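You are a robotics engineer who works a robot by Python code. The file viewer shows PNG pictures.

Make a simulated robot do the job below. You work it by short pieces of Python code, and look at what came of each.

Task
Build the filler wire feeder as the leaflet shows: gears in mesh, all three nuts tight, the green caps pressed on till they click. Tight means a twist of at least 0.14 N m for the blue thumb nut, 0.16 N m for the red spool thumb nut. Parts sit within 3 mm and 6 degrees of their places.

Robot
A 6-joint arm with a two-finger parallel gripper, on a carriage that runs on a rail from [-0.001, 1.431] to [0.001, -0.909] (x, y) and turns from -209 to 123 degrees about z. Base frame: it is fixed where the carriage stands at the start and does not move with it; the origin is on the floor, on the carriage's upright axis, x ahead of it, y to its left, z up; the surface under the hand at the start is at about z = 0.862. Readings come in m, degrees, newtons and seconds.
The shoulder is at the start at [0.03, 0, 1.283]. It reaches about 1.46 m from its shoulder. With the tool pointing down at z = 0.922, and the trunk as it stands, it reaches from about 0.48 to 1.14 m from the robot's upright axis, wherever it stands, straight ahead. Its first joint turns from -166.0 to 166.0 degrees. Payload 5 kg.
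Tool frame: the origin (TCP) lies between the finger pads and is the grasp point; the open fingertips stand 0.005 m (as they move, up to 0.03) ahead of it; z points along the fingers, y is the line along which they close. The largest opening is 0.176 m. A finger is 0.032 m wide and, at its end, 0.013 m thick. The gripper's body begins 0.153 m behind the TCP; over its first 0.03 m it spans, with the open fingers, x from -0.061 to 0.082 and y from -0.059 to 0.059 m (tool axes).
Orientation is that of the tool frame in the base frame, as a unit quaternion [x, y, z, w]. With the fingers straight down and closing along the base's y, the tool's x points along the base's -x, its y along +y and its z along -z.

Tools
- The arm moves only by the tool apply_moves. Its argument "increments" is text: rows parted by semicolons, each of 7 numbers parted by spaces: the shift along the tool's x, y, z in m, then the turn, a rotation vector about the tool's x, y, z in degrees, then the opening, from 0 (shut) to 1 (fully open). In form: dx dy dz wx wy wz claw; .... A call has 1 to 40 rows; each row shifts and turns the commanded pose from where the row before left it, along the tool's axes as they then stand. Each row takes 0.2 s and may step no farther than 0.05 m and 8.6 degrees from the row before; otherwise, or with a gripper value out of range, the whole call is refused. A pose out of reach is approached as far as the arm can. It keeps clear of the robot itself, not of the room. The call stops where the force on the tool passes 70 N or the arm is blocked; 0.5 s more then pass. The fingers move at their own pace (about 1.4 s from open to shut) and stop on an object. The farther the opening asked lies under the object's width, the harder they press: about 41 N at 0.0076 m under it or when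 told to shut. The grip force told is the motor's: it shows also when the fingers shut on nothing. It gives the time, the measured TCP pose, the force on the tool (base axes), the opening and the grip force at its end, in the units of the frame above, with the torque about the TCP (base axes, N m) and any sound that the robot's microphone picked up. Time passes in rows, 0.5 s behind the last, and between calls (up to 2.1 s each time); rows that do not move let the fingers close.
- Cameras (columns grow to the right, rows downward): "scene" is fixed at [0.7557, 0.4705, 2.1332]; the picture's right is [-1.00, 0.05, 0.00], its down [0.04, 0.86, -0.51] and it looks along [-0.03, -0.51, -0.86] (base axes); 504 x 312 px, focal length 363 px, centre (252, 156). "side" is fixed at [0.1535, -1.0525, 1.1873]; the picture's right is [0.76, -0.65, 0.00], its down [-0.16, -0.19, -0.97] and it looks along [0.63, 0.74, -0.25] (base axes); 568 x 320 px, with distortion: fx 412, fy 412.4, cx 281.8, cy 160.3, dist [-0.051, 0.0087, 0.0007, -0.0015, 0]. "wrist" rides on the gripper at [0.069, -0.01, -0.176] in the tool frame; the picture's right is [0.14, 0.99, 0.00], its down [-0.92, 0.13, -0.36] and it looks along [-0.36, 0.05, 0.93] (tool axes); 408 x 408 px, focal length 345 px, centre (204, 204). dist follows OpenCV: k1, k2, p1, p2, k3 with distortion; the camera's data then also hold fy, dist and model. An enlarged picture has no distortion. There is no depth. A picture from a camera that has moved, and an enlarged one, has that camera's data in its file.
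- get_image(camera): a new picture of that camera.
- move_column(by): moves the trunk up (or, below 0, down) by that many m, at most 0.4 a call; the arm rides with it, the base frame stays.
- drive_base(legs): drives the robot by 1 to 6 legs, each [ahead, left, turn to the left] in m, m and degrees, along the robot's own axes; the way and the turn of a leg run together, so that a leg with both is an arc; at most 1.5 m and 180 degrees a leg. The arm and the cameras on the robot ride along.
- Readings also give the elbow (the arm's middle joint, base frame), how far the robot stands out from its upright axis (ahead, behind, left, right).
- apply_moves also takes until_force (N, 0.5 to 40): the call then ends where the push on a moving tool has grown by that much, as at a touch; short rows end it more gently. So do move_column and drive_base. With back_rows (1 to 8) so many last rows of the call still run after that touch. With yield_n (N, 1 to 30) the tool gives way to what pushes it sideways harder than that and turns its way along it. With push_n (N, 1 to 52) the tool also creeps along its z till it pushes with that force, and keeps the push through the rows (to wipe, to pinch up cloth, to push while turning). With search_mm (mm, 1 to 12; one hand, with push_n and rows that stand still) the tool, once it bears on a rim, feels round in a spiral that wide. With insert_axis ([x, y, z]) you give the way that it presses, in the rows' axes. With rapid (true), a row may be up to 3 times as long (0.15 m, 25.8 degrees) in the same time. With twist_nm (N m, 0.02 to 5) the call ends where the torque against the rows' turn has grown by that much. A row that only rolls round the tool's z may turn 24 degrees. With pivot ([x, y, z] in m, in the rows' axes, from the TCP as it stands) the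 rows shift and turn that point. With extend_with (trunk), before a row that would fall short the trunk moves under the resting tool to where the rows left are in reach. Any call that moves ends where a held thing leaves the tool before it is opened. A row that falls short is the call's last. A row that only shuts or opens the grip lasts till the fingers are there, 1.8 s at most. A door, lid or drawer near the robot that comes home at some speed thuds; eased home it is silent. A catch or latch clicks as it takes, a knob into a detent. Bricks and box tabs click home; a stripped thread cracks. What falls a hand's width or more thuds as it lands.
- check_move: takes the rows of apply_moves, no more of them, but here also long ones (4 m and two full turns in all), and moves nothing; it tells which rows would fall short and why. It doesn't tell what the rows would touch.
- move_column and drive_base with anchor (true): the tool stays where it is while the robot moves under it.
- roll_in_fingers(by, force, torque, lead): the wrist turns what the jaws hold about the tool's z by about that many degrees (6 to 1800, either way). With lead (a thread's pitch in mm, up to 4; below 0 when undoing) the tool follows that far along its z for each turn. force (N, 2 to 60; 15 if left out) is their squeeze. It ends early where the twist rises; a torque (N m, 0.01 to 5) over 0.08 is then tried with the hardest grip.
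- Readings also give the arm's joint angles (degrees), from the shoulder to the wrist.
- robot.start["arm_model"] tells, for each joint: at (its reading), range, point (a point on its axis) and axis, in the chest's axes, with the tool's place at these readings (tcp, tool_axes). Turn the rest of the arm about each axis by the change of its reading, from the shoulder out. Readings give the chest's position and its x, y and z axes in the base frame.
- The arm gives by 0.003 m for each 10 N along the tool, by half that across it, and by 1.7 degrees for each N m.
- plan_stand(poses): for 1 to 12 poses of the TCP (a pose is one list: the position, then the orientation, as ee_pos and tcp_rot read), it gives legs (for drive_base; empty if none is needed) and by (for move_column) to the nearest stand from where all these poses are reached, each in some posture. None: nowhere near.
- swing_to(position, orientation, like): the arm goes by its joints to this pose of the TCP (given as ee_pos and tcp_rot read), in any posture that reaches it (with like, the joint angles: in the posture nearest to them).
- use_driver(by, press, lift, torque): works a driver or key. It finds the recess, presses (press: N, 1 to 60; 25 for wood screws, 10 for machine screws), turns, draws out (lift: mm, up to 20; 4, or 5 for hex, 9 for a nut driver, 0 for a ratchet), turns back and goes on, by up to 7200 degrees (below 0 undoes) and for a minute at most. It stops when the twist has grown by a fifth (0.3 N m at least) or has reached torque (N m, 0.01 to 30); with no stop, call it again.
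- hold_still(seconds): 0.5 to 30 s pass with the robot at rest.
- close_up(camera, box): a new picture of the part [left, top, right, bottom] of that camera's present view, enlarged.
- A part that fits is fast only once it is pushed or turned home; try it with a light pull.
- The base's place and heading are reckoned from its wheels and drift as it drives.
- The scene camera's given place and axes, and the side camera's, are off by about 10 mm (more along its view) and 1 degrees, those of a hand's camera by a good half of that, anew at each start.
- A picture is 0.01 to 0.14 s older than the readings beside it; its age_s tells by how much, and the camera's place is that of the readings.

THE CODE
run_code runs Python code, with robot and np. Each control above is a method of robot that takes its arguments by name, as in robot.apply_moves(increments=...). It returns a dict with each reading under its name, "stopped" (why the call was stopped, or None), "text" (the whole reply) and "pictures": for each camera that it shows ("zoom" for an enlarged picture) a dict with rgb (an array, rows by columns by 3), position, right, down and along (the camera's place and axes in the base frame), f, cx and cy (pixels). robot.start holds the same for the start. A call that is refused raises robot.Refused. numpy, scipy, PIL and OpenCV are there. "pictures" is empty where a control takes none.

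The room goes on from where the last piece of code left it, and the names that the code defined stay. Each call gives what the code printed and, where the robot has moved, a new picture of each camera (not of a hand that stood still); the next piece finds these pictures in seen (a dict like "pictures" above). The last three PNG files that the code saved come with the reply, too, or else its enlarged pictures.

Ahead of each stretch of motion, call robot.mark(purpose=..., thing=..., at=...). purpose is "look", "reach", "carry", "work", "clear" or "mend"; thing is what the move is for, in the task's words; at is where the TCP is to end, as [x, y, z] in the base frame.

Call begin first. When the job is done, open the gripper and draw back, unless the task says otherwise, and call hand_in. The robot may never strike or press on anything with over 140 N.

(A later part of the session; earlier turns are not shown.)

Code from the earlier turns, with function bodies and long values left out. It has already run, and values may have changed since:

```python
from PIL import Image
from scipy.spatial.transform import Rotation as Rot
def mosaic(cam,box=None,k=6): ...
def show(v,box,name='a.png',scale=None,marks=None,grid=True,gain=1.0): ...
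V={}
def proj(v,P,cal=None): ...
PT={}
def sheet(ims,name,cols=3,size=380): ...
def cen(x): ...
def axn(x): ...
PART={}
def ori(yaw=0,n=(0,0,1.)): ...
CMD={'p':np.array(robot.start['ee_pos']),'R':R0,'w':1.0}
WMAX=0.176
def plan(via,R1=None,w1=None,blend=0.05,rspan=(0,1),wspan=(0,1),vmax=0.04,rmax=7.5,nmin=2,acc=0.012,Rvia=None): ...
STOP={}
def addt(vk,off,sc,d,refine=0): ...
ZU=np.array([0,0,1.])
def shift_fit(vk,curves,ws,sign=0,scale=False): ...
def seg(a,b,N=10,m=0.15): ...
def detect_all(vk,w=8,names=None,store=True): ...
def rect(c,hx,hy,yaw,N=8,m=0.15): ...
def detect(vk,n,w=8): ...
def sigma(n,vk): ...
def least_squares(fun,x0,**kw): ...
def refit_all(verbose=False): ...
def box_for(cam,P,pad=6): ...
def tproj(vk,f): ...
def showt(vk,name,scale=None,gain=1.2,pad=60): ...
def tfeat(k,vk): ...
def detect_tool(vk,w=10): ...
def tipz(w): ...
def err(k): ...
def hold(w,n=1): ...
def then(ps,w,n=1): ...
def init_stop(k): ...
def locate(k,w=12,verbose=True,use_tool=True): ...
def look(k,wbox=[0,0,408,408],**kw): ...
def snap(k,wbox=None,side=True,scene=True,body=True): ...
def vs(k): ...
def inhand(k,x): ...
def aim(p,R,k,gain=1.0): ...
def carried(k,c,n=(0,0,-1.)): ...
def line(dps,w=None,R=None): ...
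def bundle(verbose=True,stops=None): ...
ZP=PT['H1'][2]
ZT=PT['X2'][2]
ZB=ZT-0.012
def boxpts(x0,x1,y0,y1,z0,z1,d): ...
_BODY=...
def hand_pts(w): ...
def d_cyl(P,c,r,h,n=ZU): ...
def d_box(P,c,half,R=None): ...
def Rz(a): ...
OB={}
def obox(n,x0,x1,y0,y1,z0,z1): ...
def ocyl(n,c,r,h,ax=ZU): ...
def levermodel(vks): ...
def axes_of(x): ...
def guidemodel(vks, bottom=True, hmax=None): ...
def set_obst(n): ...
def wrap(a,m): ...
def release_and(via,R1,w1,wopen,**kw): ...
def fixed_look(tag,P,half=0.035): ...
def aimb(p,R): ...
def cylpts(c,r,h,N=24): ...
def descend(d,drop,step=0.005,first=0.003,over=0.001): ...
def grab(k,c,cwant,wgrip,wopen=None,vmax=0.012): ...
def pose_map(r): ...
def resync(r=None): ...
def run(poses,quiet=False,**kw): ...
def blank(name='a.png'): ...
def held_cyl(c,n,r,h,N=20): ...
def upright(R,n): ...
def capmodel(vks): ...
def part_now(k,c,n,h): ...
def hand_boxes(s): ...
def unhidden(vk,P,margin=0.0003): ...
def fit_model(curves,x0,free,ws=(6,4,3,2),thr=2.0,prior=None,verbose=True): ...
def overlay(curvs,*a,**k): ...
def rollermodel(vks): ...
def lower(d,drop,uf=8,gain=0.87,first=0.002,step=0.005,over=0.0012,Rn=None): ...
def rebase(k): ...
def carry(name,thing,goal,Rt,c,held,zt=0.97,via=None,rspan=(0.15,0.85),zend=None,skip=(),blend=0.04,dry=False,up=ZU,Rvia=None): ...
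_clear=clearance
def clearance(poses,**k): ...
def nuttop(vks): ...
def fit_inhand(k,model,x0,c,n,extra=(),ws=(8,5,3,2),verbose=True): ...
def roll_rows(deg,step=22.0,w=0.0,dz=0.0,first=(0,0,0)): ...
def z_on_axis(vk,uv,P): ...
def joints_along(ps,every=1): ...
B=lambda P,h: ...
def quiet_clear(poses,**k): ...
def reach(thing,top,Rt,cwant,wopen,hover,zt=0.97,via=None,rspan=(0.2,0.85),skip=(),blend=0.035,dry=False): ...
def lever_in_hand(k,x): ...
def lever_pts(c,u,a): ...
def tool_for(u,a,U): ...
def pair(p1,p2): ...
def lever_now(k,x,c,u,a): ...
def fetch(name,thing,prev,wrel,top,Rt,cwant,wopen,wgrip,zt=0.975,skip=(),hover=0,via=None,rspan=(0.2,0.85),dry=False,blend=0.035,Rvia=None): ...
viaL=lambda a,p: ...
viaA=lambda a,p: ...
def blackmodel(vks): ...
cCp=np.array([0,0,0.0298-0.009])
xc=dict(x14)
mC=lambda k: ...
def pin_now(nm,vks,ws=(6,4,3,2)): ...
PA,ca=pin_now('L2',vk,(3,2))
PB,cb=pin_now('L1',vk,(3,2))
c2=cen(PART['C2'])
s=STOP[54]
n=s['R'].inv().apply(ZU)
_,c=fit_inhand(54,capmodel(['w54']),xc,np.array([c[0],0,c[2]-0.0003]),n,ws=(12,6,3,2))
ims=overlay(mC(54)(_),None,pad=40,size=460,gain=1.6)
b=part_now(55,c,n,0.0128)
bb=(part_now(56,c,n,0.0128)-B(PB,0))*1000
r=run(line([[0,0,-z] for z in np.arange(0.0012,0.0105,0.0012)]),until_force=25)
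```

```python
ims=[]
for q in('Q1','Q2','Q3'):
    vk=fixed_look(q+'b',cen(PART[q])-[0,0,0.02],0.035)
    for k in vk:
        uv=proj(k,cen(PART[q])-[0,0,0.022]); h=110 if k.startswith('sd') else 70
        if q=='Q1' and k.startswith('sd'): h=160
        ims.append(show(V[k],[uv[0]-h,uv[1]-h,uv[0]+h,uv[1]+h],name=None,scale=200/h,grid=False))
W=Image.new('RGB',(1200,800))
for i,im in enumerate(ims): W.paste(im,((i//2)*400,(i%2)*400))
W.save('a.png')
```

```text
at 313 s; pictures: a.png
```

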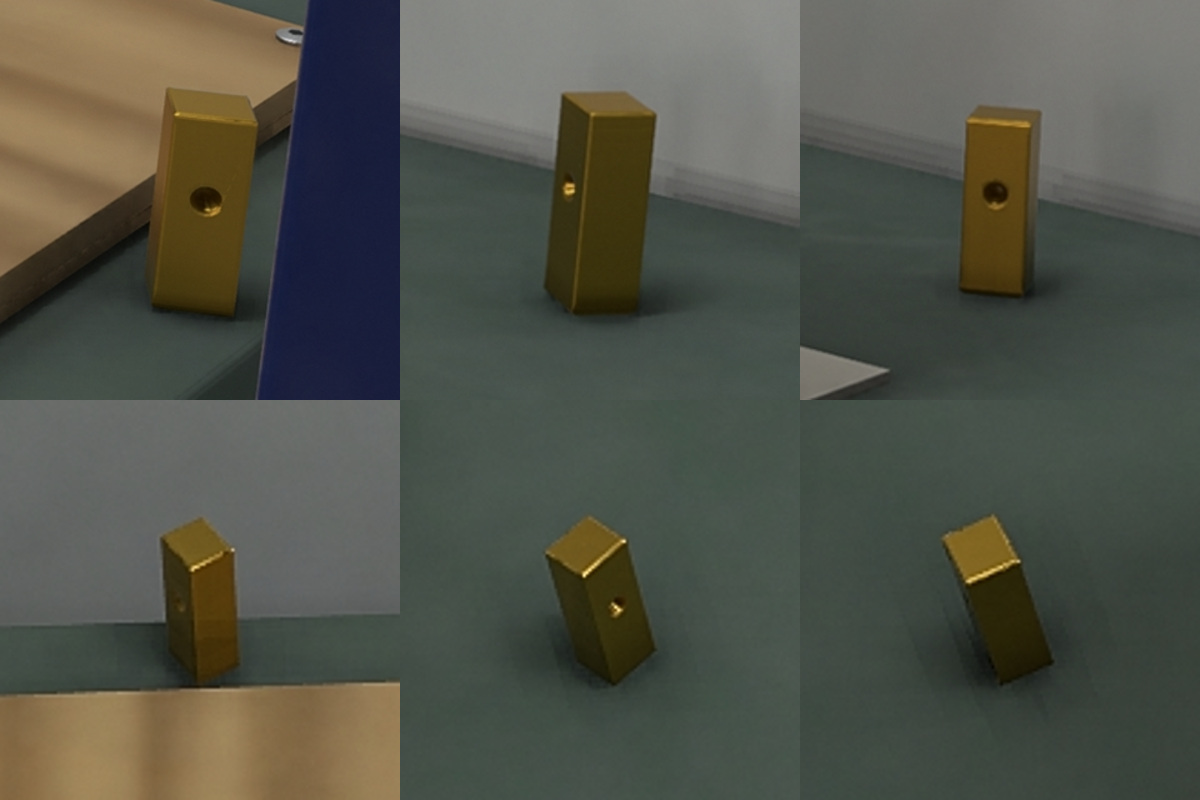

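```python
ocyl('C2',B(PB,.0375),.0087,.013); OB.pop('L1p',None)
CW=np.array([0,0,0.020])
for q,yaws in (('Q1',(33.8,)),('Q2',(141.9,-38.1)),('Q3',(26,-154))):
    for y in yaws:
        Rt=ori(y); g=cen(PART[q])-Rt.apply(CW); print(q,y)
        _clear([(g,Rt,0.03/WMAX),(g+[0,0,0.06],Rt,0.03/WMAX)],start=False)
for h in('H1','H2','H3'):
    Rt=ori(90.18); g=B(PT[h],0.036)-Rt.apply(CW); print(h)
    _clear([(g,Rt,0.016/WMAX)],start=False); _clear([(g,Rt,0.024/WMAX)],start=False)
print(PT['SR'],PT['SL'],PA,PB,OB['R1'],OB['K1'],OB['N1'],OB['C3'],OB['C1'])
print(_BODY.min(0),_BODY.max(0))
```

```text
Q1 33.8
  clearance mm (row): {'finger-Q1': (11.6, 1)}
Q2 141.9
  clearance mm (row): {'body-wall': (-1.6, 1), 'finger-Q2': (11.5, 1)}
Q2 -38.1
  clearance mm (row): {'finger-Q2': (11.5, 1), 'body-wall': (14.7, 1)}
Q3 26
  clearance mm (row): {'finger-Q3': (11.7, 1), 'body-wall': (12.3, 1), 'body-leaflet': (29.6, 1)}
Q3 -154
  clearance mm (row): {'body-wall': (-3.2, 1), 'finger-Q3': (11.7, 1)}
H1
  clearance mm (row): {}
  clearance mm (row): {}
H2
  clearance mm (row): {'finger-K2': (2.6, 1), 'finger-R1': (3.0, 1), 'finger-R2': (3.1, 1), 'finger-K1': (3.1, 1), 'finger-N2': (3.5, 1), 'finger-N1': (3.6, 1), 'finger-C2': (7.1, 1), 'finger-C1': (8.2, 1), 'finger-C3': (10.4, 1), 'finger-SR': (11.8, 1)}
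  clearance mm (row): {'finger-K2': (1.9, 1), 'finger-R1': (2.4, 1), 'finger-R2': (2.5, 1), 'finger-K1': (2.5, 1), 'finger-N2': (3.5, 1), 'finger-N1': (3.6, 1), 'finger-C3': (6.4, 1), 'finger-C2': (7.1, 1), 'finger-C1': (8.2, 1), 'finger-SR': (11.8, 1)}
H3
  clearance mm (row): {}
  clearance mm (row): {'finger-B1': (12.0, 1)}
[ 0.6638 -0.3567  0.9015] [ 0.6637 -0.2907  0.9015] [ 0.698  -0.3566  0.8955] [ 0.6975 -0.2919  0.8955] ('c', array([ 0.6638, -0.3567,  0.8875]), 0.0155, 0.014, array([0., 0., 1.])) ('c', array([ 0.6982, -0.3567,  0.8875]), 0.0155, 0.014, array([0., 0., 1.])) ('c', array([ 0.6637, -0.2907,  0.9041]), 0.0135, 0.016, array([0., 0., 1.])) ('c', array([ 0.6401, -0.3237,  0.8872]), 0.0087, 0.013, array([0., 0., 1.])) ('c', array([ 0.698 , -0.3566,  0.901 ]), 0.0087, 0.013, array([0., 0., 1.]))
[-0.064 -0.06  -0.38 ] [ 0.09   0.06  -0.151]
at 313 s; pictures: none, as the robot has not moved
```

```python
robot.mark(purpose='clear',thing='last green cap',at=[float(CMD['p'][0]),float(CMD['p'][1]),0.965])
r=run(line([[0,0,0.004],[0,0,0.008]]))
r=fetch('Q1','first brass guide','last green cap',0.025,cen(PART['Q1']),ori(33.8),CW,0.032,0,zt=0.965,hover=0.014,skip=('C2',),rspan=(0.15,0.8),
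   via=lambda a,p:[[a[0],a[1],0.965],[p[0],p[1],0.965],p])
look(58)
x=fit_model(guidemodel(vs(58)+['sdQ1b','scQ1b']),PART['Q1'],['x','y','z','yaw','h']); overlay(guidemodel(vs(58))(x)); print(lever_in_hand(58,x))
```

```text
stopped: None | time_s: 313.2 | ee_pos: [0.6983, -0.2915, 0.9229] | tcp_rot: [0.001, 1.0, 0.004, 0.002] | force: [2.2, 2.5, 0.2] | wrist_torque: [0.09, -0.06, -0.01] | width: 0.0174 | grasp_force: 40.7 | joint angles: [-2.9, 34.2, 0.0, 117.0, 0.7, 28.6, 2.3] | chest [0.0001, -0.3275, 1.1329]
   >> joints allow a turn about the tool's z of: [170.0, -170.0]
   meas-cmd mm [ 0.1  -0.56  2.  ] deg [ 0.21 -0.31 -0.05]
rows 19
  clearance mm (row): {'finger-K2': (3.2, 1), 'finger-R2': (6.9, 1), 'finger-N1': (7.8, 1), 'finger-Q1': (7.9, 20)}
  joints end [ 32.2  47.5  84.1   0.   48.4 -66.    0. ] min|q5| 28.6 max step [3.2 1.7 3.8 0.2 2.1 7. ] max err 0.0 q7 range [-66.   3.]
  clearance mm (row): {'finger-Q1': (7.6, 1)}
stopped: None | time_s: 318.3 | ee_pos: [0.7824, -0.804, 0.928] | tcp_rot: [-0.291, 0.957, -0.002, 0.002] | force: [-0.4, -0.5, 0.3] | wrist_torque: [0.0, -0.06, 0.02] | width: 0.0314 | grasp_force: 0.0 | joint angles: [32.3, 47.2, 0.0, 84.5, 0.0, 48.0, -66.1] | chest [0.0, -0.3276, 1.1331]
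   >> joints allow a turn about the tool's z of: [230.0, -100.0]
   meas-cmd mm [-0.94 -2.77  1.48] deg [-0.15 -0.29  0.03]
stop 58 marks ['T4', 'X1'] bad [] tool feats 9 rms 0.48
  true-read [0.86 0.62 1.1 ] [0.03 0.09 0.08] true-cmd [-0.95 -1.27  2.55] [-0.12 -0.19  0.11] w 0.0314 2half,tip,ym [31.98 30.63 -0.  ]
{'x': 784.54, 'y': -800.91, 'z': 893.33, 'yaw': -56.35, 'a': 7.92, 'b': 7.03, 'h': 44.11, 'tx': 0.0, 'ty': 0.0} mad px 0.24
(array([-0.0024,  0.0015,  0.0358]), array([ 0.0045, -1.    ,  0.0036]), array([-0.0016, -0.0036, -1.    ]))
at 318 s; pictures: scene, wrist, side, a.png
```

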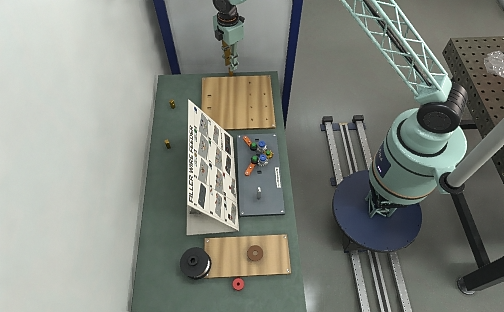

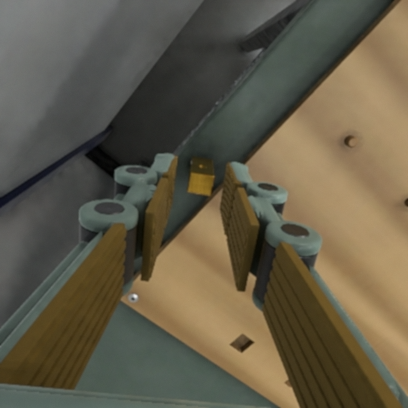

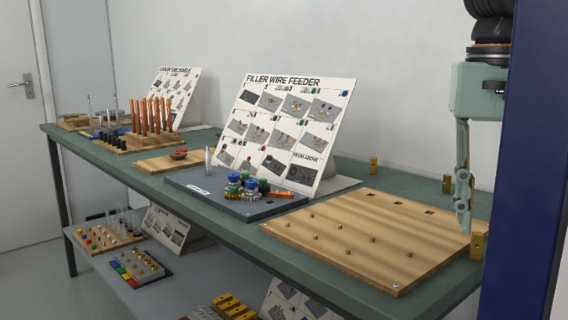

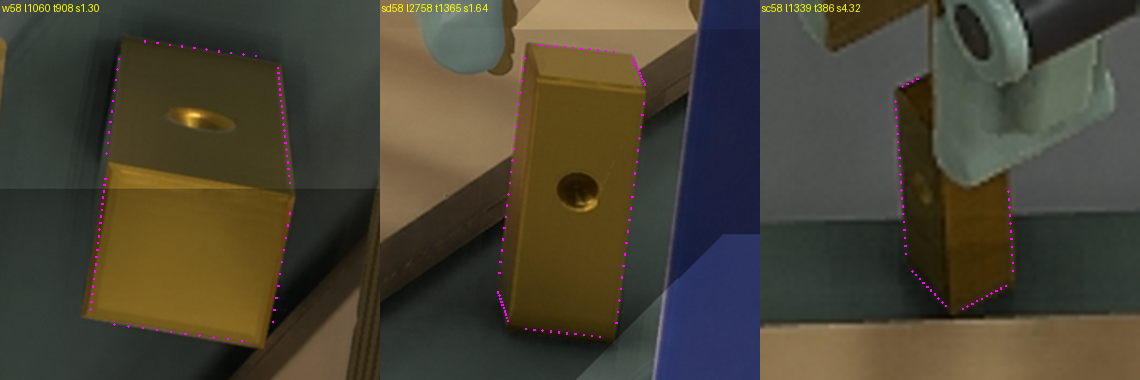

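```python
x=dict(PART['Q1']); x['h']=0.0455
xw=fit_model(guidemodel(['w58']),x,['x','y','yaw'],ws=(10,6,3,2)); cq,uq,aq=lever_in_hand(58,xw); print(cq,uq,aq)
ps,pg=grab(58,cq,CW,0.0,0.024)
clearance(ps,skip=('Q1',))
robot.mark(purpose='reach',thing='first brass guide',at=[float(v) for v in ps[-1][0]])
r=run(pg)
look(59)
x=fit_model(guidemodel(vs(59)),xw,['x','y','z','yaw','tx','ty'],ws=(10,6,3,2)); overlay(guidemodel(vs(59))(x)); print(lever_in_hand(59,x))
```

```text
{'x': 784.55, 'y': -800.66, 'z': 893.35, 'yaw': -58.94, 'a': 7.92, 'b': 7.03, 'h': 45.5, 'tx': 0.0, 'ty': 0.0} mad px 0.33
[-0.0025  0.0017  0.0358] [ 0.0497 -0.9988  0.0036] [-0.0016 -0.0036 -1.    ]
  clearance mm (row): {}
stopped: None | time_s: 319.9 | ee_pos: [0.7838, -0.8003, 0.9131] | tcp_rot: [-0.291, 0.957, -0.003, 0.002] | force: [0.0, -0.2, 0.3] | wrist_torque: [-0.01, -0.07, 0.01] | width: 0.0162 | grasp_force: 40.7 | joint angles: [32.0, 48.1, 0.0, 84.9, -0.1, 46.7, -65.8] | chest [0.0001, -0.3276, 1.1331]
   >> mean force: [0.01, 0.05, -0.31] / joints allow a turn about the tool's z of: [230.0, -100.0]
   meas-cmd mm [-0.76 -1.83  2.33] deg [-0.26 -0.32  0.03]
stop 59 marks ['X1'] bad [] tool feats 9 rms 0.28
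  true-read [ 0.97 -0.13 -0.22] [-0.    0.04  0.08] true-cmd [-0.67 -1.08  2.09] [-0.26 -0.28  0.1 ] w 0.0162 2half,tip,ym [15.53 29.57  0.12]
{'x': 784.32, 'y': -801.48, 'z': 894.9, 'yaw': -56.06, 'a': 7.92, 'b': 7.03, 'h': 45.5, 'tx': 0.11, 'ty': -1.46} mad px 0.17
(array([ 0.001 , -0.0005,  0.018 ]), array([-0.0008, -0.9996,  0.0288]), array([ 0.0111, -0.0289, -0.9995]))
at 320 s; pictures: scene, wrist, side, a.png
```

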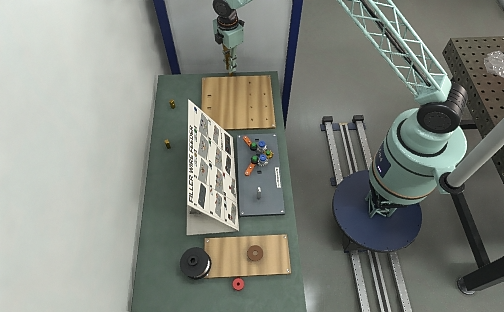

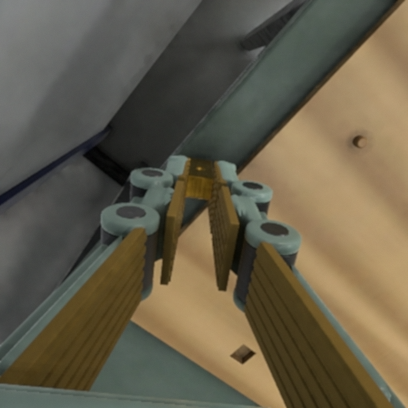

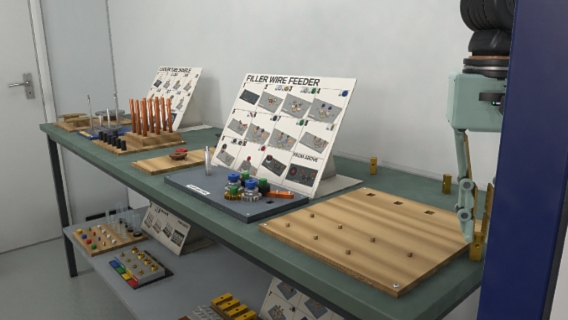

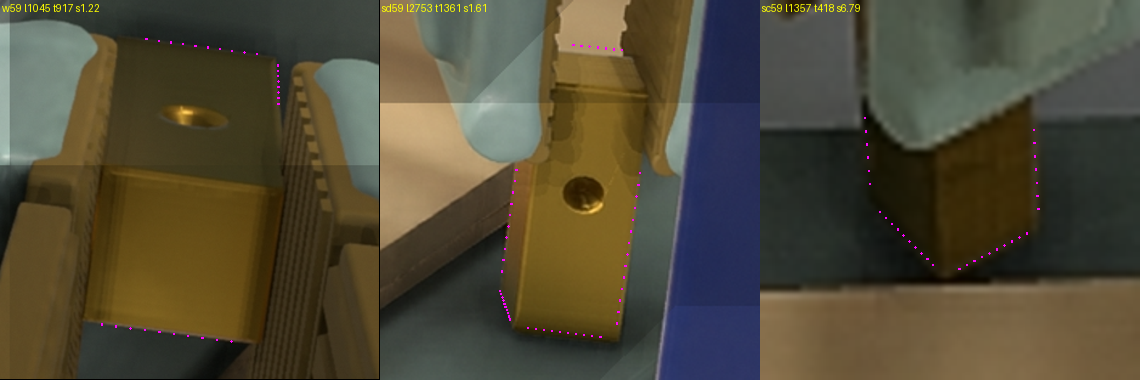

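```python
def gpose(k,hx,hy,hz,ax,ay,yw=0.):
    a=np.array([ax,ay,-1.]); a/=np.linalg.norm(a); u=np.array([yw,-1.,0]); u-=a*(u@a); u/=np.linalg.norm(u)
    return np.array([hx,hy,hz]),u,a
def fit_guide(k,h0,free=('hx','hy','hz','ax','ay','yw'),vks=None,ws=(6,4,3,2),prior=None,bottom=True,hmax=None):
    mod=guidemodel(vks or vs(k),bottom,hmax); base=dict(a=.008,b=.007,h=.046)
    def world(xx):
        b=dict(base); b.update({q:xx[q] for q in('a','b','h') if q in xx})
        return lever_now(k,b,*gpose(k,*[xx[q] for q in('hx','hy','hz','ax','ay','yw')]))
    pr={'ay':(0,0.01),'yw':(0,0.01),'ax':(h0['ax'],0.02),'hz':(h0['hz'],0.0006)}
    if prior: pr.update(prior)
    h=fit_model(lambda xx:mod(world(xx)),h0,list(free),ws=ws,prior={q:v for q,v in pr.items() if q in free})
    return h,world(h),mod
s=STOP[59]; hz=float((s['R'].inv().apply(cen(PART['Q1'])-s['p']))[2])
hq,x,mod=fit_guide(59,dict(hx=0,hy=0,hz=hz,ax=0,ay=0,yw=0)); overlay(mod(x)); print(hz,x)
```

```text
{'hx': 1.14, 'hy': -0.33, 'hz': 17.52, 'ax': 13.97, 'ay': -21.4, 'yw': 0.48} mad px 0.2
0.01953307700435341 {'a': 0.008, 'b': 0.007, 'h': 0.046, 'x': np.float64(0.7840888854733031), 'y': np.float64(-0.8014160546666399), 'z': np.float64(0.8953657390420251), 'tx': np.float64(-0.004601812299810849), 'ty': np.float64(-0.020954175872907186), 'yaw': np.float64(-0.97929464041777)}
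at 320 s; pictures: a.png
```

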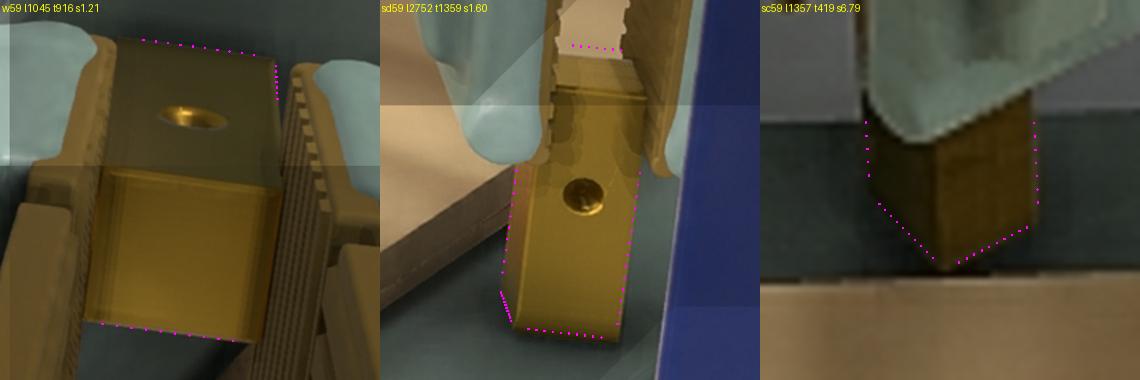

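```python
hq,x,mod=fit_guide(59,dict(hx=0,hy=0,hz=hz,ax=0,ay=0,yw=0,h=0.0455),free=('hx','hy','ax','ay','yw'),ws=(4,3,2)); overlay(mod(x),size=560,cols=2); print(hz,x)
```

```text
{'hx': 0.35, 'hy': -0.19, 'hz': 19.53, 'ax': 4.73, 'ay': -4.96, 'yw': 2.86, 'h': 45.5} mad px 0.26
0.01953307700435341 {'a': 0.008, 'b': 0.007, 'h': 0.0455, 'x': np.float64(0.7846764565844255), 'y': np.float64(-0.8008662253577892), 'z': np.float64(0.8933491947652974), 'tx': np.float64(-0.006105997837947609), 'ty': np.float64(-0.002164029149330417), 'yaw': np.float64(-0.981899498200055)}
at 320 s; pictures: a.png
```

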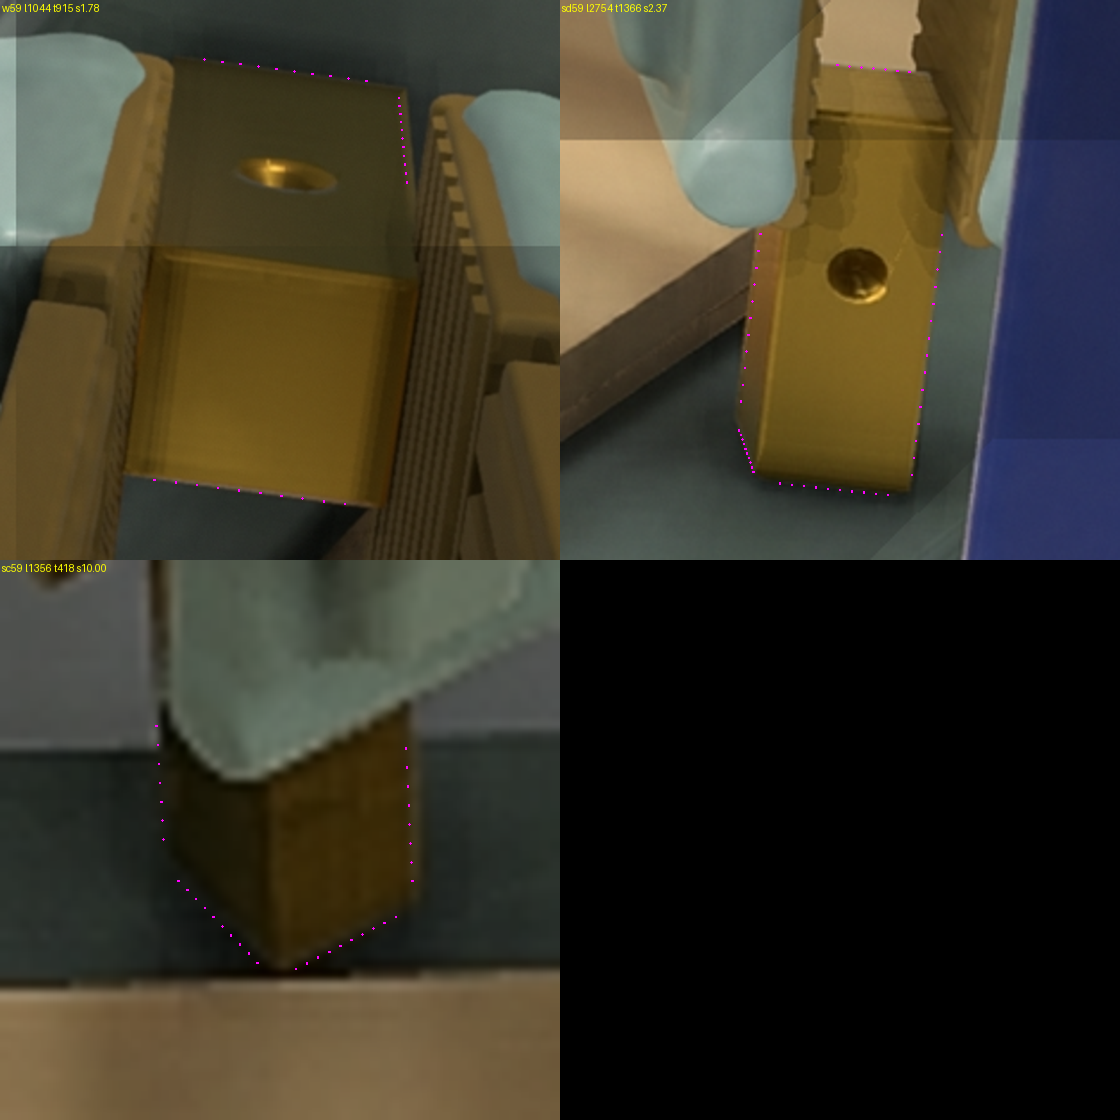

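```python
def guide_pts(c,u,a,H=0.046):
    w=np.cross(a,u); return np.array([c+s*u*.008+t*w*.007-a*z for s in(-1,0,1) for t in(-1,0,1) for z in np.linspace(0,H,7)])
cq,uq,aq=gpose(59,hq['hx'],0,hq['hz'],hq['ax'],0,0)
UX=np.array([np.cos(np.radians(.18)),np.sin(np.radians(.18)),0])
Rt=tool_for(uq,aq,UX); print(np.degrees((Rt*ori(90).inv()).as_rotvec()))
r=carry('Q1','first brass guide',B(PT['H1'],0.051),Rt,cq,guide_pts(cq,uq,aq),zt=0.965,rspan=(0.2,0.8),zend=ZP+0.056,blend=0.035)
look(60)
hq2,x,mod=fit_guide(60,dict(hq,hy=0,ay=0,yw=0),free=('hx','hy','ax','ay','yw'),ws=(5,3,2)); overlay(mod(x),size=560,cols=2)
bot=cen(x)-axn(x)*0.046; print('bottom rel socket',np.round((bot-B(PT['H1'],0))*1000,2),np.degrees([x['tx'],x['ty'],x['yaw']]))
```

```text
[-0.2712 -0.0004  0.18  ]
rows 19
  clearance mm (row): {'held-table': (-1.9, 1), 'held-plate': (4.2, 19)}
  joints end [  6.4  32.6 118.6  -0.6  28.8 -96.1   0. ] min|q5| 28.8 max step [2.9 2.1 4.4 0.1 2.4 5.5] max err 0.0 q7 range [-101.  -64.]
stopped: None | time_s: 324.1 | ee_pos: [0.6784, -0.4034, 0.9353] | tcp_rot: [0.71, -0.705, 0.004, 0.0] | force: [-0.4, -0.6, -0.6] | wrist_torque: [0.02, -0.01, 0.0] | width: 0.0162 | grasp_force: 40.5 | joint angles: [6.5, 32.3, 0.0, 118.7, -0.5, 28.6, -96.4] | chest [0.0001, -0.3276, 1.1331]
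   >> joints allow a turn about the tool's z of: [270.0, -70.0]
   meas-cmd mm [-0.72 -1.81  2.09] deg [-0.05 -0.32  0.23]
stop 60 marks ['P1', 'P2', 'T1', 'B1', 'H2', 'H3', 'g3'] bad [] tool feats 10 rms 0.42
  true-read [ 1.46 -0.04  0.08] [ 0.04  0.03 -0.05] true-cmd [-0.13 -0.98  2.15] [-0.01 -0.29  0.18] w 0.0162 2half,tip,ym [15.44 29.65  0.21]
{'hx': 0.36, 'hy': 0.13, 'hz': 19.53, 'ax': 5.09, 'ay': -10.14, 'yw': 10.86, 'h': 45.5} mad px 0.49
bottom rel socket [-0.7  -2.19  6.35] [ 0.2929 -0.0044 -0.2631]
at 324 s; pictures: scene, wrist, side, a.png
```

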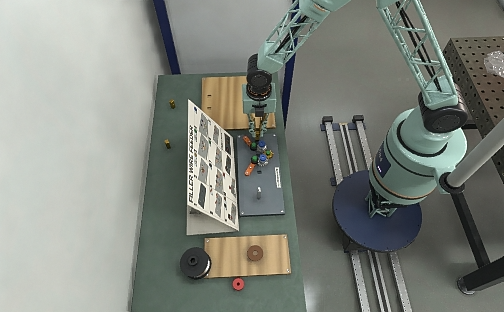

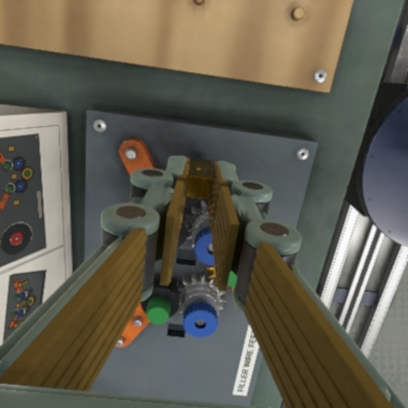

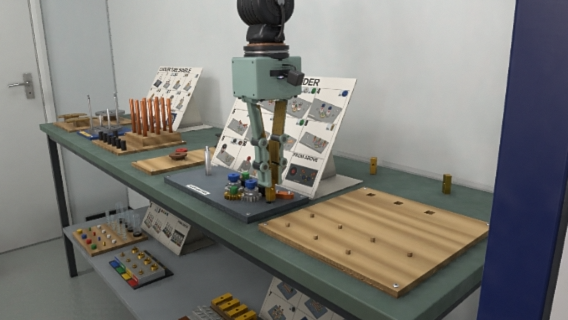

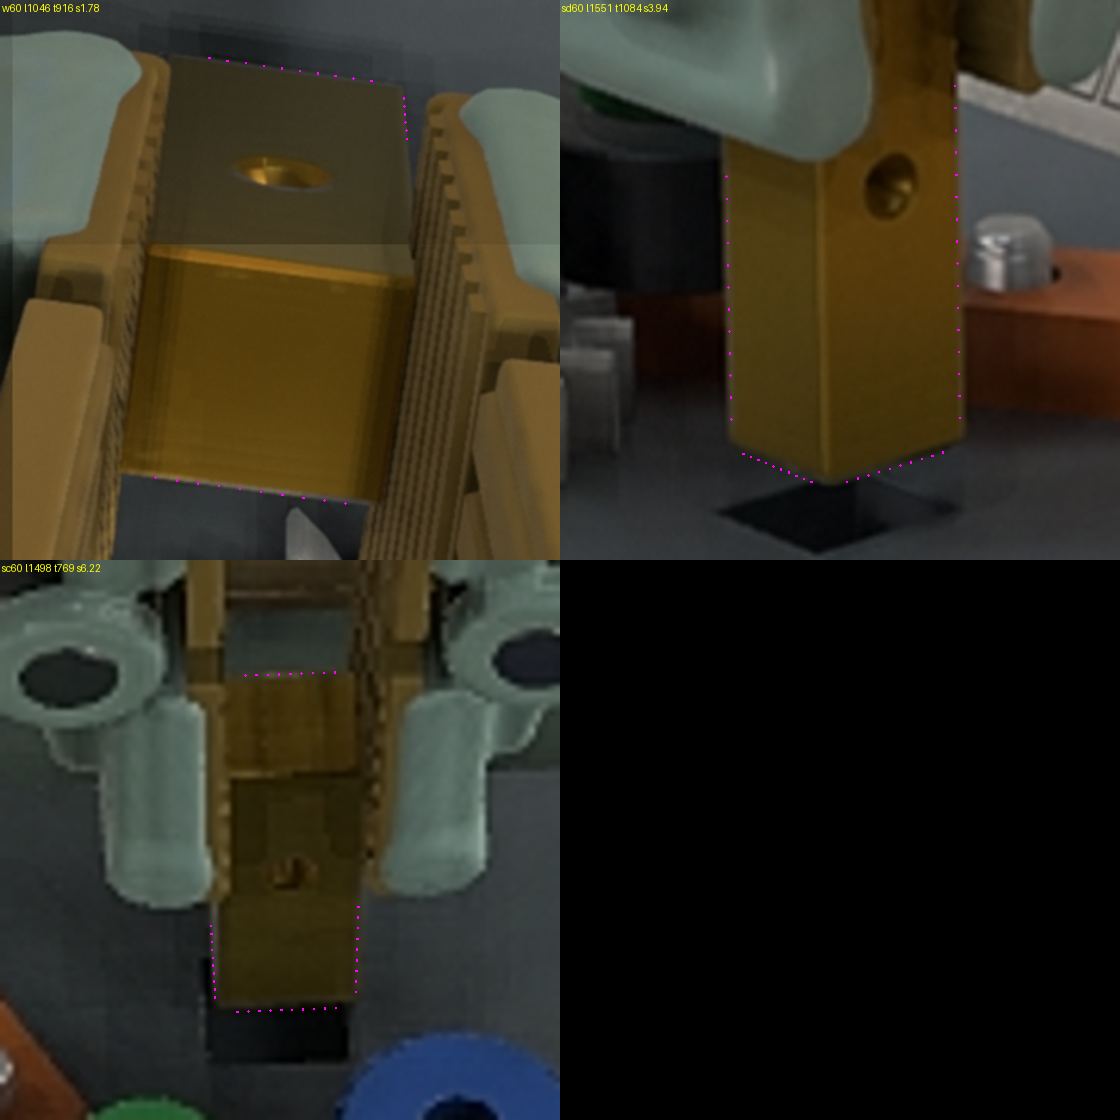

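```python
robot.mark(purpose='carry',thing='first brass guide',at=[0.6803,-0.4017,ZP+0.056])
r=lower([0.0009,0.0022],0.0068+0.012,uf=7,first=0.002,step=0.003)
look(61)
hq2,x,mod=fit_guide(61,dict(hq2),free=('hx','hy','ax','ay','yw'),ws=(4,3,2),bottom=False,hmax=0.034); overlay(mod(x),size=560,cols=2,pad=40)
bot=cen(x)-axn(x)*0.0455; print('bottom rel socket',np.round((bot-B(PT['H1'],0))*1000,2),np.degrees([x['tx'],x['ty'],x['yaw']]))
```

```text
clearance mm (row): {}
stopped: stopped in row 8: the force on the tool changed by as much as was asked; the commanded pose now lies on the row's line, as far along as the tool got | time_s: 326.2 | ee_pos: [0.6797, -0.402, 0.9185] | tcp_rot: [0.71, -0.704, 0.004, 0.0] | force: [0.0, 0.1, 1.0] | wrist_torque: [0.06, 0.01, -0.02] | width: 0.0162 | grasp_force: 40.3 | joint angles: [6.3, 33.6, 0.0, 119.2, -0.7, 26.9, -96.0] | chest [0.0, -0.3276, 1.1331]
   >> joints allow a turn about the tool's z of: [270.0, -70.0] / stopped in row 8: the force on the tool changed by as much as was asked; the commanded pose now lies on the row's line, as far along as the tool got
   meas-cmd mm [-0.21 -2.33  0.  ] deg [-0.05 -0.32  0.31]
stop 61 marks ['P1', 'P2', 'T1', 'B1', 'B2', 'H2', 'H3'] bad [] tool feats 10 rms 0.5
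  true-read [0.28 0.54 0.53] [-0.03 -0.08 -0.12] true-cmd [-0.8  -0.91  0.5 ] [-0.08 -0.4   0.18] w 0.0162 2half,tip,ym [15.28 29.74  0.03]
{'hx': 0.31, 'hy': -0.11, 'hz': 19.53, 'ax': -9.51, 'ay': -15.63, 'yw': 0.14, 'h': 45.5} mad px 0.24
bottom rel socket [-0.46 -0.9  -9.49] [0.4891 0.9051 0.348 ]
at 326 s; pictures: scene, wrist, side, a.png
```

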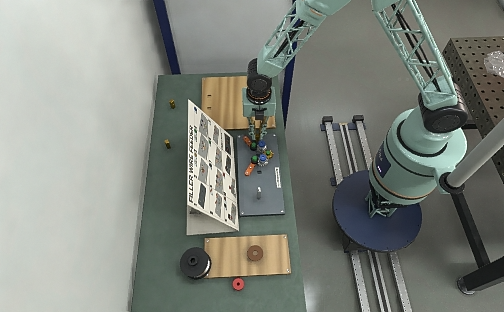

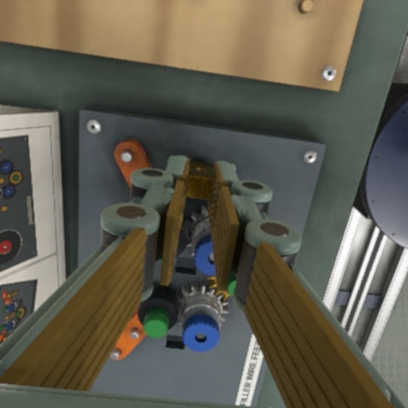

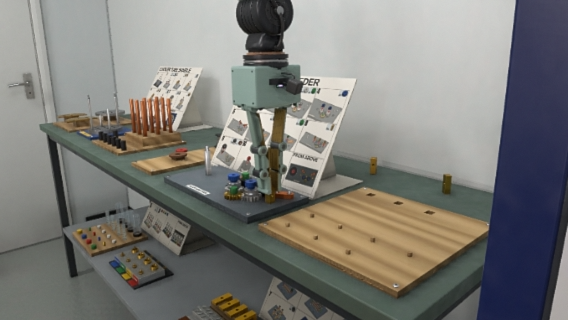

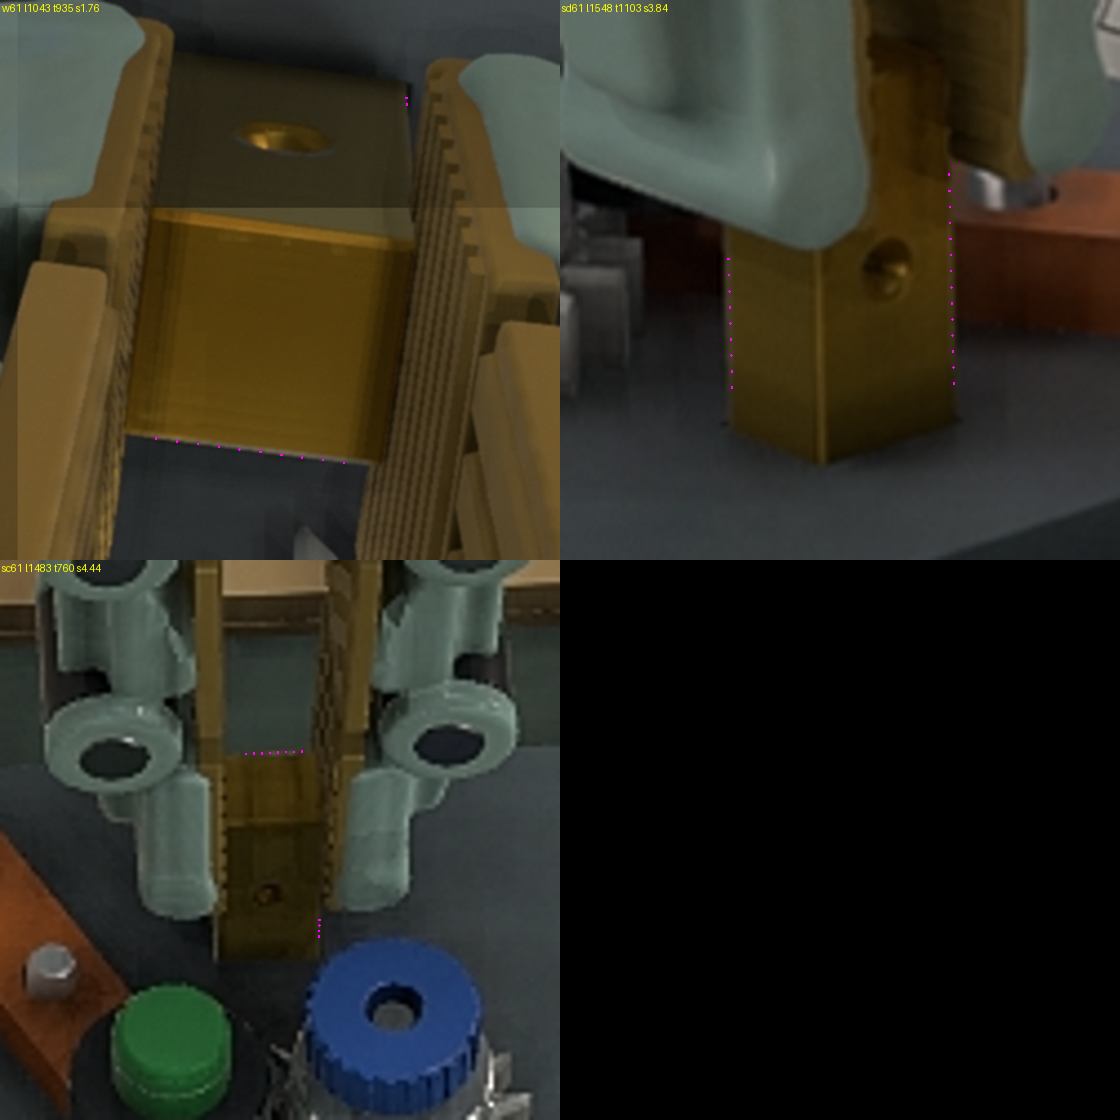

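```python
OB['Q1']=('b',B(PT['H1'],0.018),np.array([.008,.007,.018]),None)
print(OB['wall'],OB['leaflet'],OB['leafbase'],OB['leafstrut'])
V['sdW']=mosaic('side',[340,60,510,230]); V['scW']=mosaic('scene',[130,60,215,190])
ln=np.array([[1.138,y,ZB] for y in np.linspace(-0.85,-0.2,40)])
a=show(V['sdW'],[340*6,60*6,510*6,230*6],None,scale=0.7,marks=[proj('sdW',ln)])
b=show(V['scW'],[130*6,60*6,215*6,190*6],None,scale=0.92,marks=[proj('scW',ln)])
W=Image.new('RGB',(1200,720)); W.paste(a,(0,0)); W.paste(b,(720,0)); W.save('a.png')
x3=fit_model(guidemodel(['sdQ3b','scQ3b']),dict(PART['Q3'],a=.008,b=.007,h=.0458,z=0.8933),['x','y','yaw']); overlay(guidemodel(['sdQ3b','scQ3b'])(x3),name='b.png')
x2=fit_model(guidemodel(['sdQ2b','scQ2b']),dict(PART['Q2'],a=.008,b=.007,h=.0458,z=0.8933),['x','y','yaw'])
```

```text
('b', array([1.219, 0.   , 1.25 ]), array([0.081, 2.   , 1.25 ]), None) ('b', array([ 0.8507, -0.2151,  0.9855]), array([0.2122, 0.1518, 0.003 ]), array([[-0.0356, -0.5173, -0.8551],
       [ 0.9994, -0.0191, -0.0301],
       [-0.0008, -0.8556,  0.5176]])) ('b', array([ 0.8865, -0.211 ,  0.849 ]), array([0.0965, 0.211 , 0.0015]), None) ('b', array([ 0.925 , -0.21  ,  0.9387]), array([0.045 , 0.15  , 0.0913]), None)
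{'x': 1055.12, 'y': -393.22, 'z': 893.3, 'yaw': -66.0, 'a': 8.0, 'b': 7.0, 'h': 45.8, 'tx': 0.0, 'ty': 0.0} mad px 0.25
{'x': 1050.31, 'y': -610.39, 'z': 893.3, 'yaw': 51.49, 'a': 8.0, 'b': 7.0, 'h': 45.8, 'tx': 0.0, 'ty': 0.0} mad px 0.16
at 326 s; pictures: a.png, b.png
```

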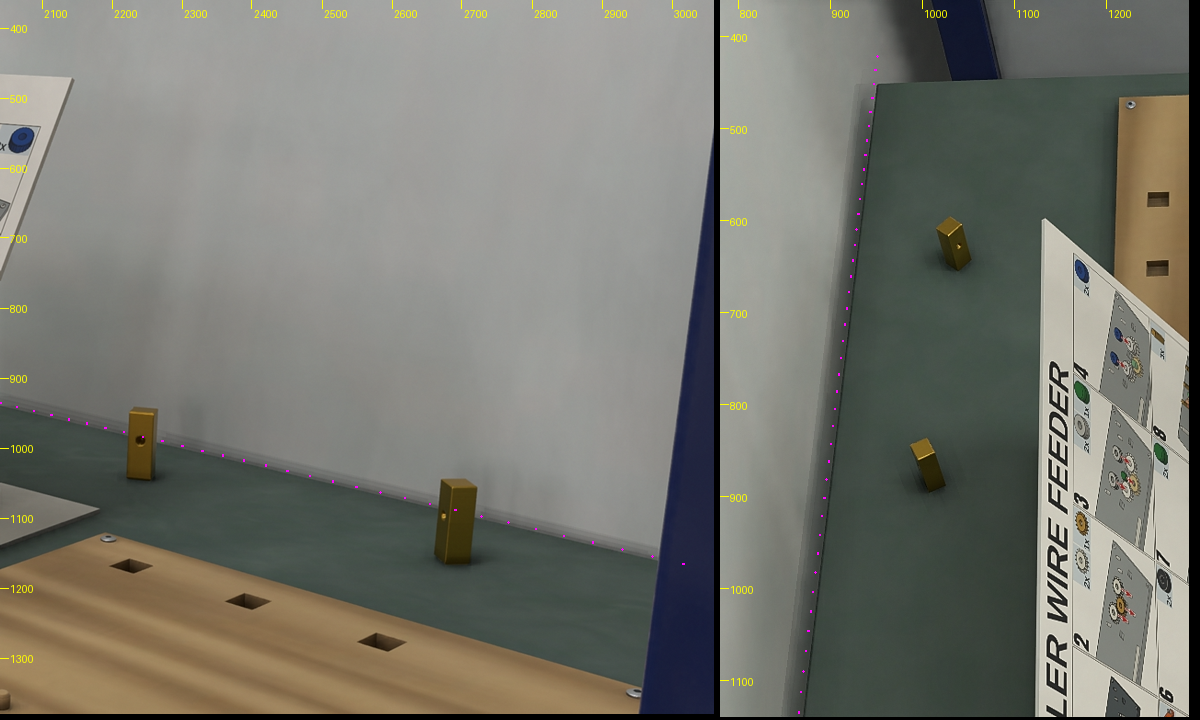

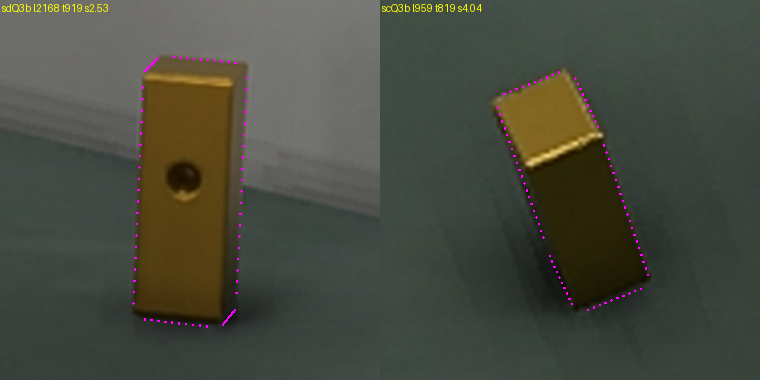

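```python
PART['Q3']=x3; PART['Q2']=x2; set_obst('Q3'); set_obst('Q2')
def viaQ3(a,p): return [[a[0],a[1],0.955],[0.80,-0.54,0.975],[1.04,-0.56,0.975],[1.048,-0.43,0.965],[p[0],p[1],0.955],p]
fetch('Q3','second brass guide','first brass guide',0.024,cen(x3),ori(24),CW,0.032,0,zt=0.965,hover=0.014,skip=('Q1',),rspan=(0.3,0.75),via=viaQ3,dry=True,blend=0.05)
fetch('Q3','second brass guide','first brass guide',0.024,cen(x3),ori(24),CW,0.032,0,zt=0.965,hover=0.014,skip=('Q1',),rspan=(0.1,0.6),via=viaQ3,dry=True,blend=0.05)
```

```text
rows 22
  clearance mm (row): {'finger-Q3': (7.5, 23), 'finger-A1': (10.9, 1), 'body-wall': (12.5, 22), 'body-leaflet': (27.3, 21)}
  joints end [  3.7  59.7  56.    0.   64.4 -27.7   0. ] min|q5| 26.9 max step [2.2 3.1 7.  0.1 3.9 8.3] max err 0.0 q7 range [-103.  -28.]
  clearance mm (row): {'finger-Q3': (8.0, 1), 'body-wall': (12.2, 1), 'body-leaflet': (29.1, 1)}
rows 22
  clearance mm (row): {'finger-Q3': (7.5, 23), 'finger-A1': (10.9, 1), 'body-wall': (12.5, 22), 'body-leaflet': (27.3, 21)}
  joints end [  3.7  59.7  56.    0.   64.4 -27.7   0. ] min|q5| 26.9 max step [2.1 3.7 8.3 0.1 4.6 7.4] max err 0.0 q7 range [-97. -28.]
  clearance mm (row): {'finger-Q3': (8.0, 1), 'body-wall': (12.2, 1), 'body-leaflet': (29.1, 1)}
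at 326 s; pictures: none, as the robot has not moved
```

```python
r=fetch('Q3','second brass guide','first brass guide',0.024,cen(x3),ori(24),CW,0.032,0,zt=0.955,hover=0.014,skip=('Q1',),rspan=(0.15,0.7),via=viaQ3,blend=0.05)
look(62)
x=fit_model(guidemodel(['w62']),x3,['x','y','yaw'],ws=(14,10,6,3,2)); overlay(guidemodel(vs(62))(x)); print(lever_in_hand(62,x))
vk=fixed_look('H1c',B(PT['H1'],0.02),0.03); xg=fit_model(guidemodel(vk,False,0.034),dict(x=PT['H1'][0],y=PT['H1'][1],z=ZP+0.036,yaw=0.003,a=.008,b=.007,h=.0458,tx=0,ty=0),['x','y','z','yaw','tx','ty'],ws=(4,3,2)); overlay(guidemodel(vk,False,0.034)(xg),name='b.png',pad=30)
```

```text
rows 21
  clearance mm (row): {'finger-Q3': (7.5, 22), 'finger-A1': (10.9, 1), 'body-wall': (12.5, 21), 'body-leaflet': (27.3, 20)}
  joints end [  3.7  59.7  56.    0.   64.4 -27.7   0. ] min|q5| 26.9 max step [2.2 3.8 8.6 0.1 4.7 7.6] max err 0.0 q7 range [-99. -28.]
  clearance mm (row): {'finger-Q3': (8.0, 1), 'body-wall': (12.2, 1), 'body-leaflet': (29.1, 1)}
stopped: None | time_s: 331.6 | ee_pos: [1.0546, -0.3945, 0.9277] | tcp_rot: [-0.21, 0.978, -0.001, 0.002] | force: [-0.2, -0.1, 0.1] | wrist_torque: [-0.01, 0.02, 0.02] | width: 0.0318 | grasp_force: 0.1 | joint angles: [3.8, 59.4, 0.0, 56.3, 0.0, 64.0, -27.8] | chest [0.0002, -0.3276, 1.1331]
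   >> joints allow a turn about the tool's z of: [200.0, -140.0]
   meas-cmd mm [ 0.65 -0.95  1.23] deg [-0.06 -0.25  0.24]
stop 62 marks [] bad [] tool feats 8 rms 0.19
  true-read [ 0.58 -0.46  0.25] [-0.02 -0.01 -0.02] true-cmd [ 0.36 -0.54  1.45] [-0.09 -0.26  0.22] w 0.0318 2half,tip,ym [32.41 30.72  0.16]
{'x': 1055.8, 'y': -393.02, 'z': 893.3, 'yaw': -67.13, 'a': 8.0, 'b': 7.0, 'h': 45.8, 'tx': 0.0, 'ty': 0.0} mad px 0.3
(array([-0.0012,  0.0016,  0.0347]), array([ 0.0236, -0.9997,  0.0032]), array([-0.0035, -0.0032, -1.    ]))
{'x': 680.07, 'y': -401.9, 'z': 899.7, 'yaw': -1.52, 'a': 8.0, 'b': 7.0, 'h': 45.8, 'tx': 0.81, 'ty': 1.38} mad px 0.19
at 332 s; pictures: scene, wrist, side, a.png, b.png
```

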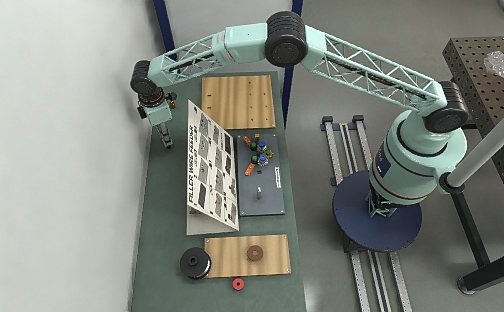

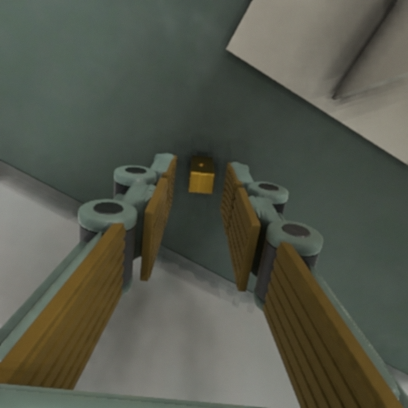

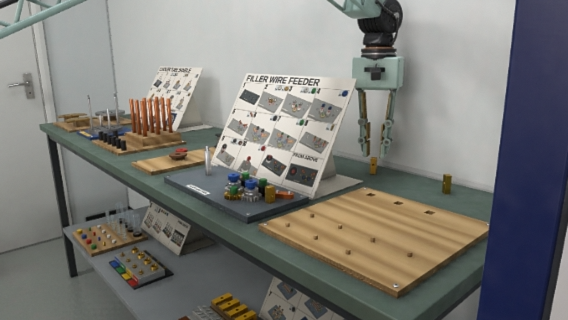

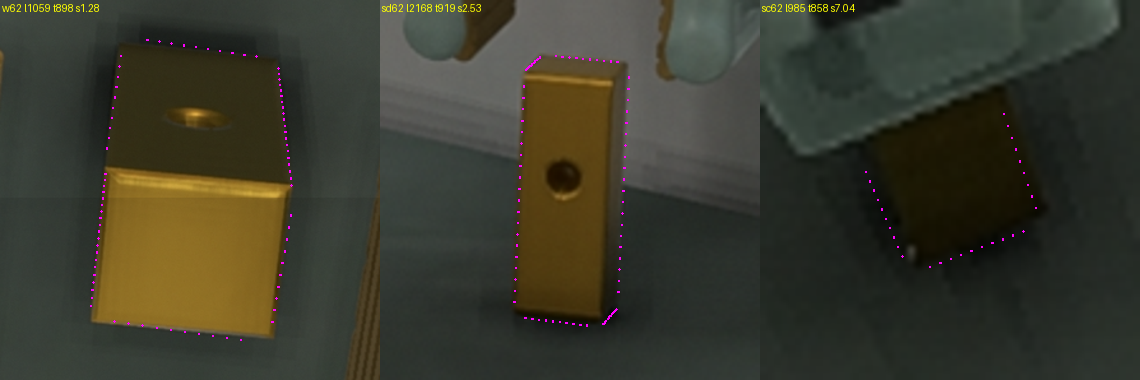

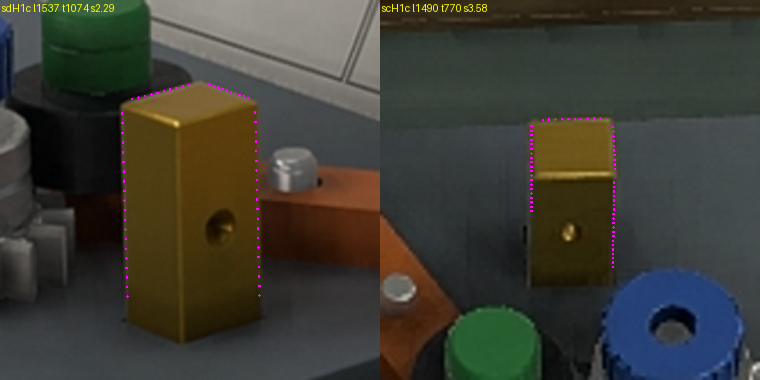

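```python
x=fit_model(guidemodel(['w62']),dict(x,yaw=np.radians(-63.2)),['x','y'],ws=(6,3,2)); overlay(guidemodel(['w62'])(x),name='b.png')
cq,uq,aq=lever_in_hand(62,x); print(cq,uq)
CW2=np.array([0,0,0.0207])
d=STOP[62]['R'].apply(cq-CW2)
ps=plan([CMD['p']+d],Rot.from_euler('z',2.6,degrees=True)*CMD['R'],0.024/WMAX,vmax=0.012,acc=0.007); pg=then(then(ps,ps[-1][2]),0)
clearance(ps,skip=('Q3',))
robot.mark(purpose='reach',thing='second brass guide',at=[float(v) for v in ps[-1][0]])
r=run(pg)
look(63)
s=STOP[63]; hz=float((s['R'].inv().apply(cen(x)-s['p']))[2])
hq,x,mod=fit_guide(63,dict(hx=0,hy=0,hz=hz,ax=0,ay=0,yw=0,h=0.0455),free=('hx','hy','ax','ay','yw'),ws=(6,4,3,2)); overlay(mod(x),size=560,cols=2); print(hz,x)
```

```text
{'x': 1055.78, 'y': -393.15, 'z': 893.3, 'yaw': -63.2, 'a': 8.0, 'b': 7.0, 'h': 45.8, 'tx': 0.0, 'ty': 0.0} mad px 0.28
[-0.0012  0.0015  0.0347] [-0.045  -0.999   0.0034]
  clearance mm (row): {'body-wall': (12.0, 3), 'body-leaflet': (28.6, 1)}
stopped: None | time_s: 332.9 | ee_pos: [1.0545, -0.3935, 0.9146] | tcp_rot: [-0.23, 0.973, -0.001, 0.001] | force: [-0.2, -0.5, -0.9] | wrist_torque: [0.0, 0.03, 0.02] | width: 0.0161 | grasp_force: 40.2 | joint angles: [3.7, 60.0, 0.0, 56.7, 0.0, 63.2, -30.3] | chest [0.0001, -0.3276, 1.1331]
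   >> mean force: [0.17, -0.26, -0.21] / joints allow a turn about the tool's z of: [200.0, -140.0]
   meas-cmd mm [ 0.05 -1.79  2.08] deg [-0.09 -0.14 -0.  ]
stop 63 marks [] bad [] tool feats 8 rms 0.38
  true-read [0.16 0.09 0.12] [-0.01 -0.01  0.02] true-cmd [-0.67 -0.83  2.17] [-0.09 -0.15  0.02] w 0.0161 2half,tip,ym [15.27 29.57  0.08]
{'hx': -0.55, 'hy': 0.38, 'hz': 21.42, 'ax': 3.82, 'ay': 9.09, 'yw': 0.12, 'h': 45.5} mad px 0.29
0.02142313567956265 {'a': 0.008, 'b': 0.007, 'h': 0.0455, 'x': np.float64(1.0550342155267904), 'y': np.float64(-0.3928637115825949), 'z': np.float64(0.8932975629454211), 'tx': np.float64(-0.010151522386230816), 'ty': np.float64(0.007995705017368347), 'yaw': np.float64(-1.1063288839908851)}
at 333 s; pictures: scene, wrist, side, b.png, a.png
```

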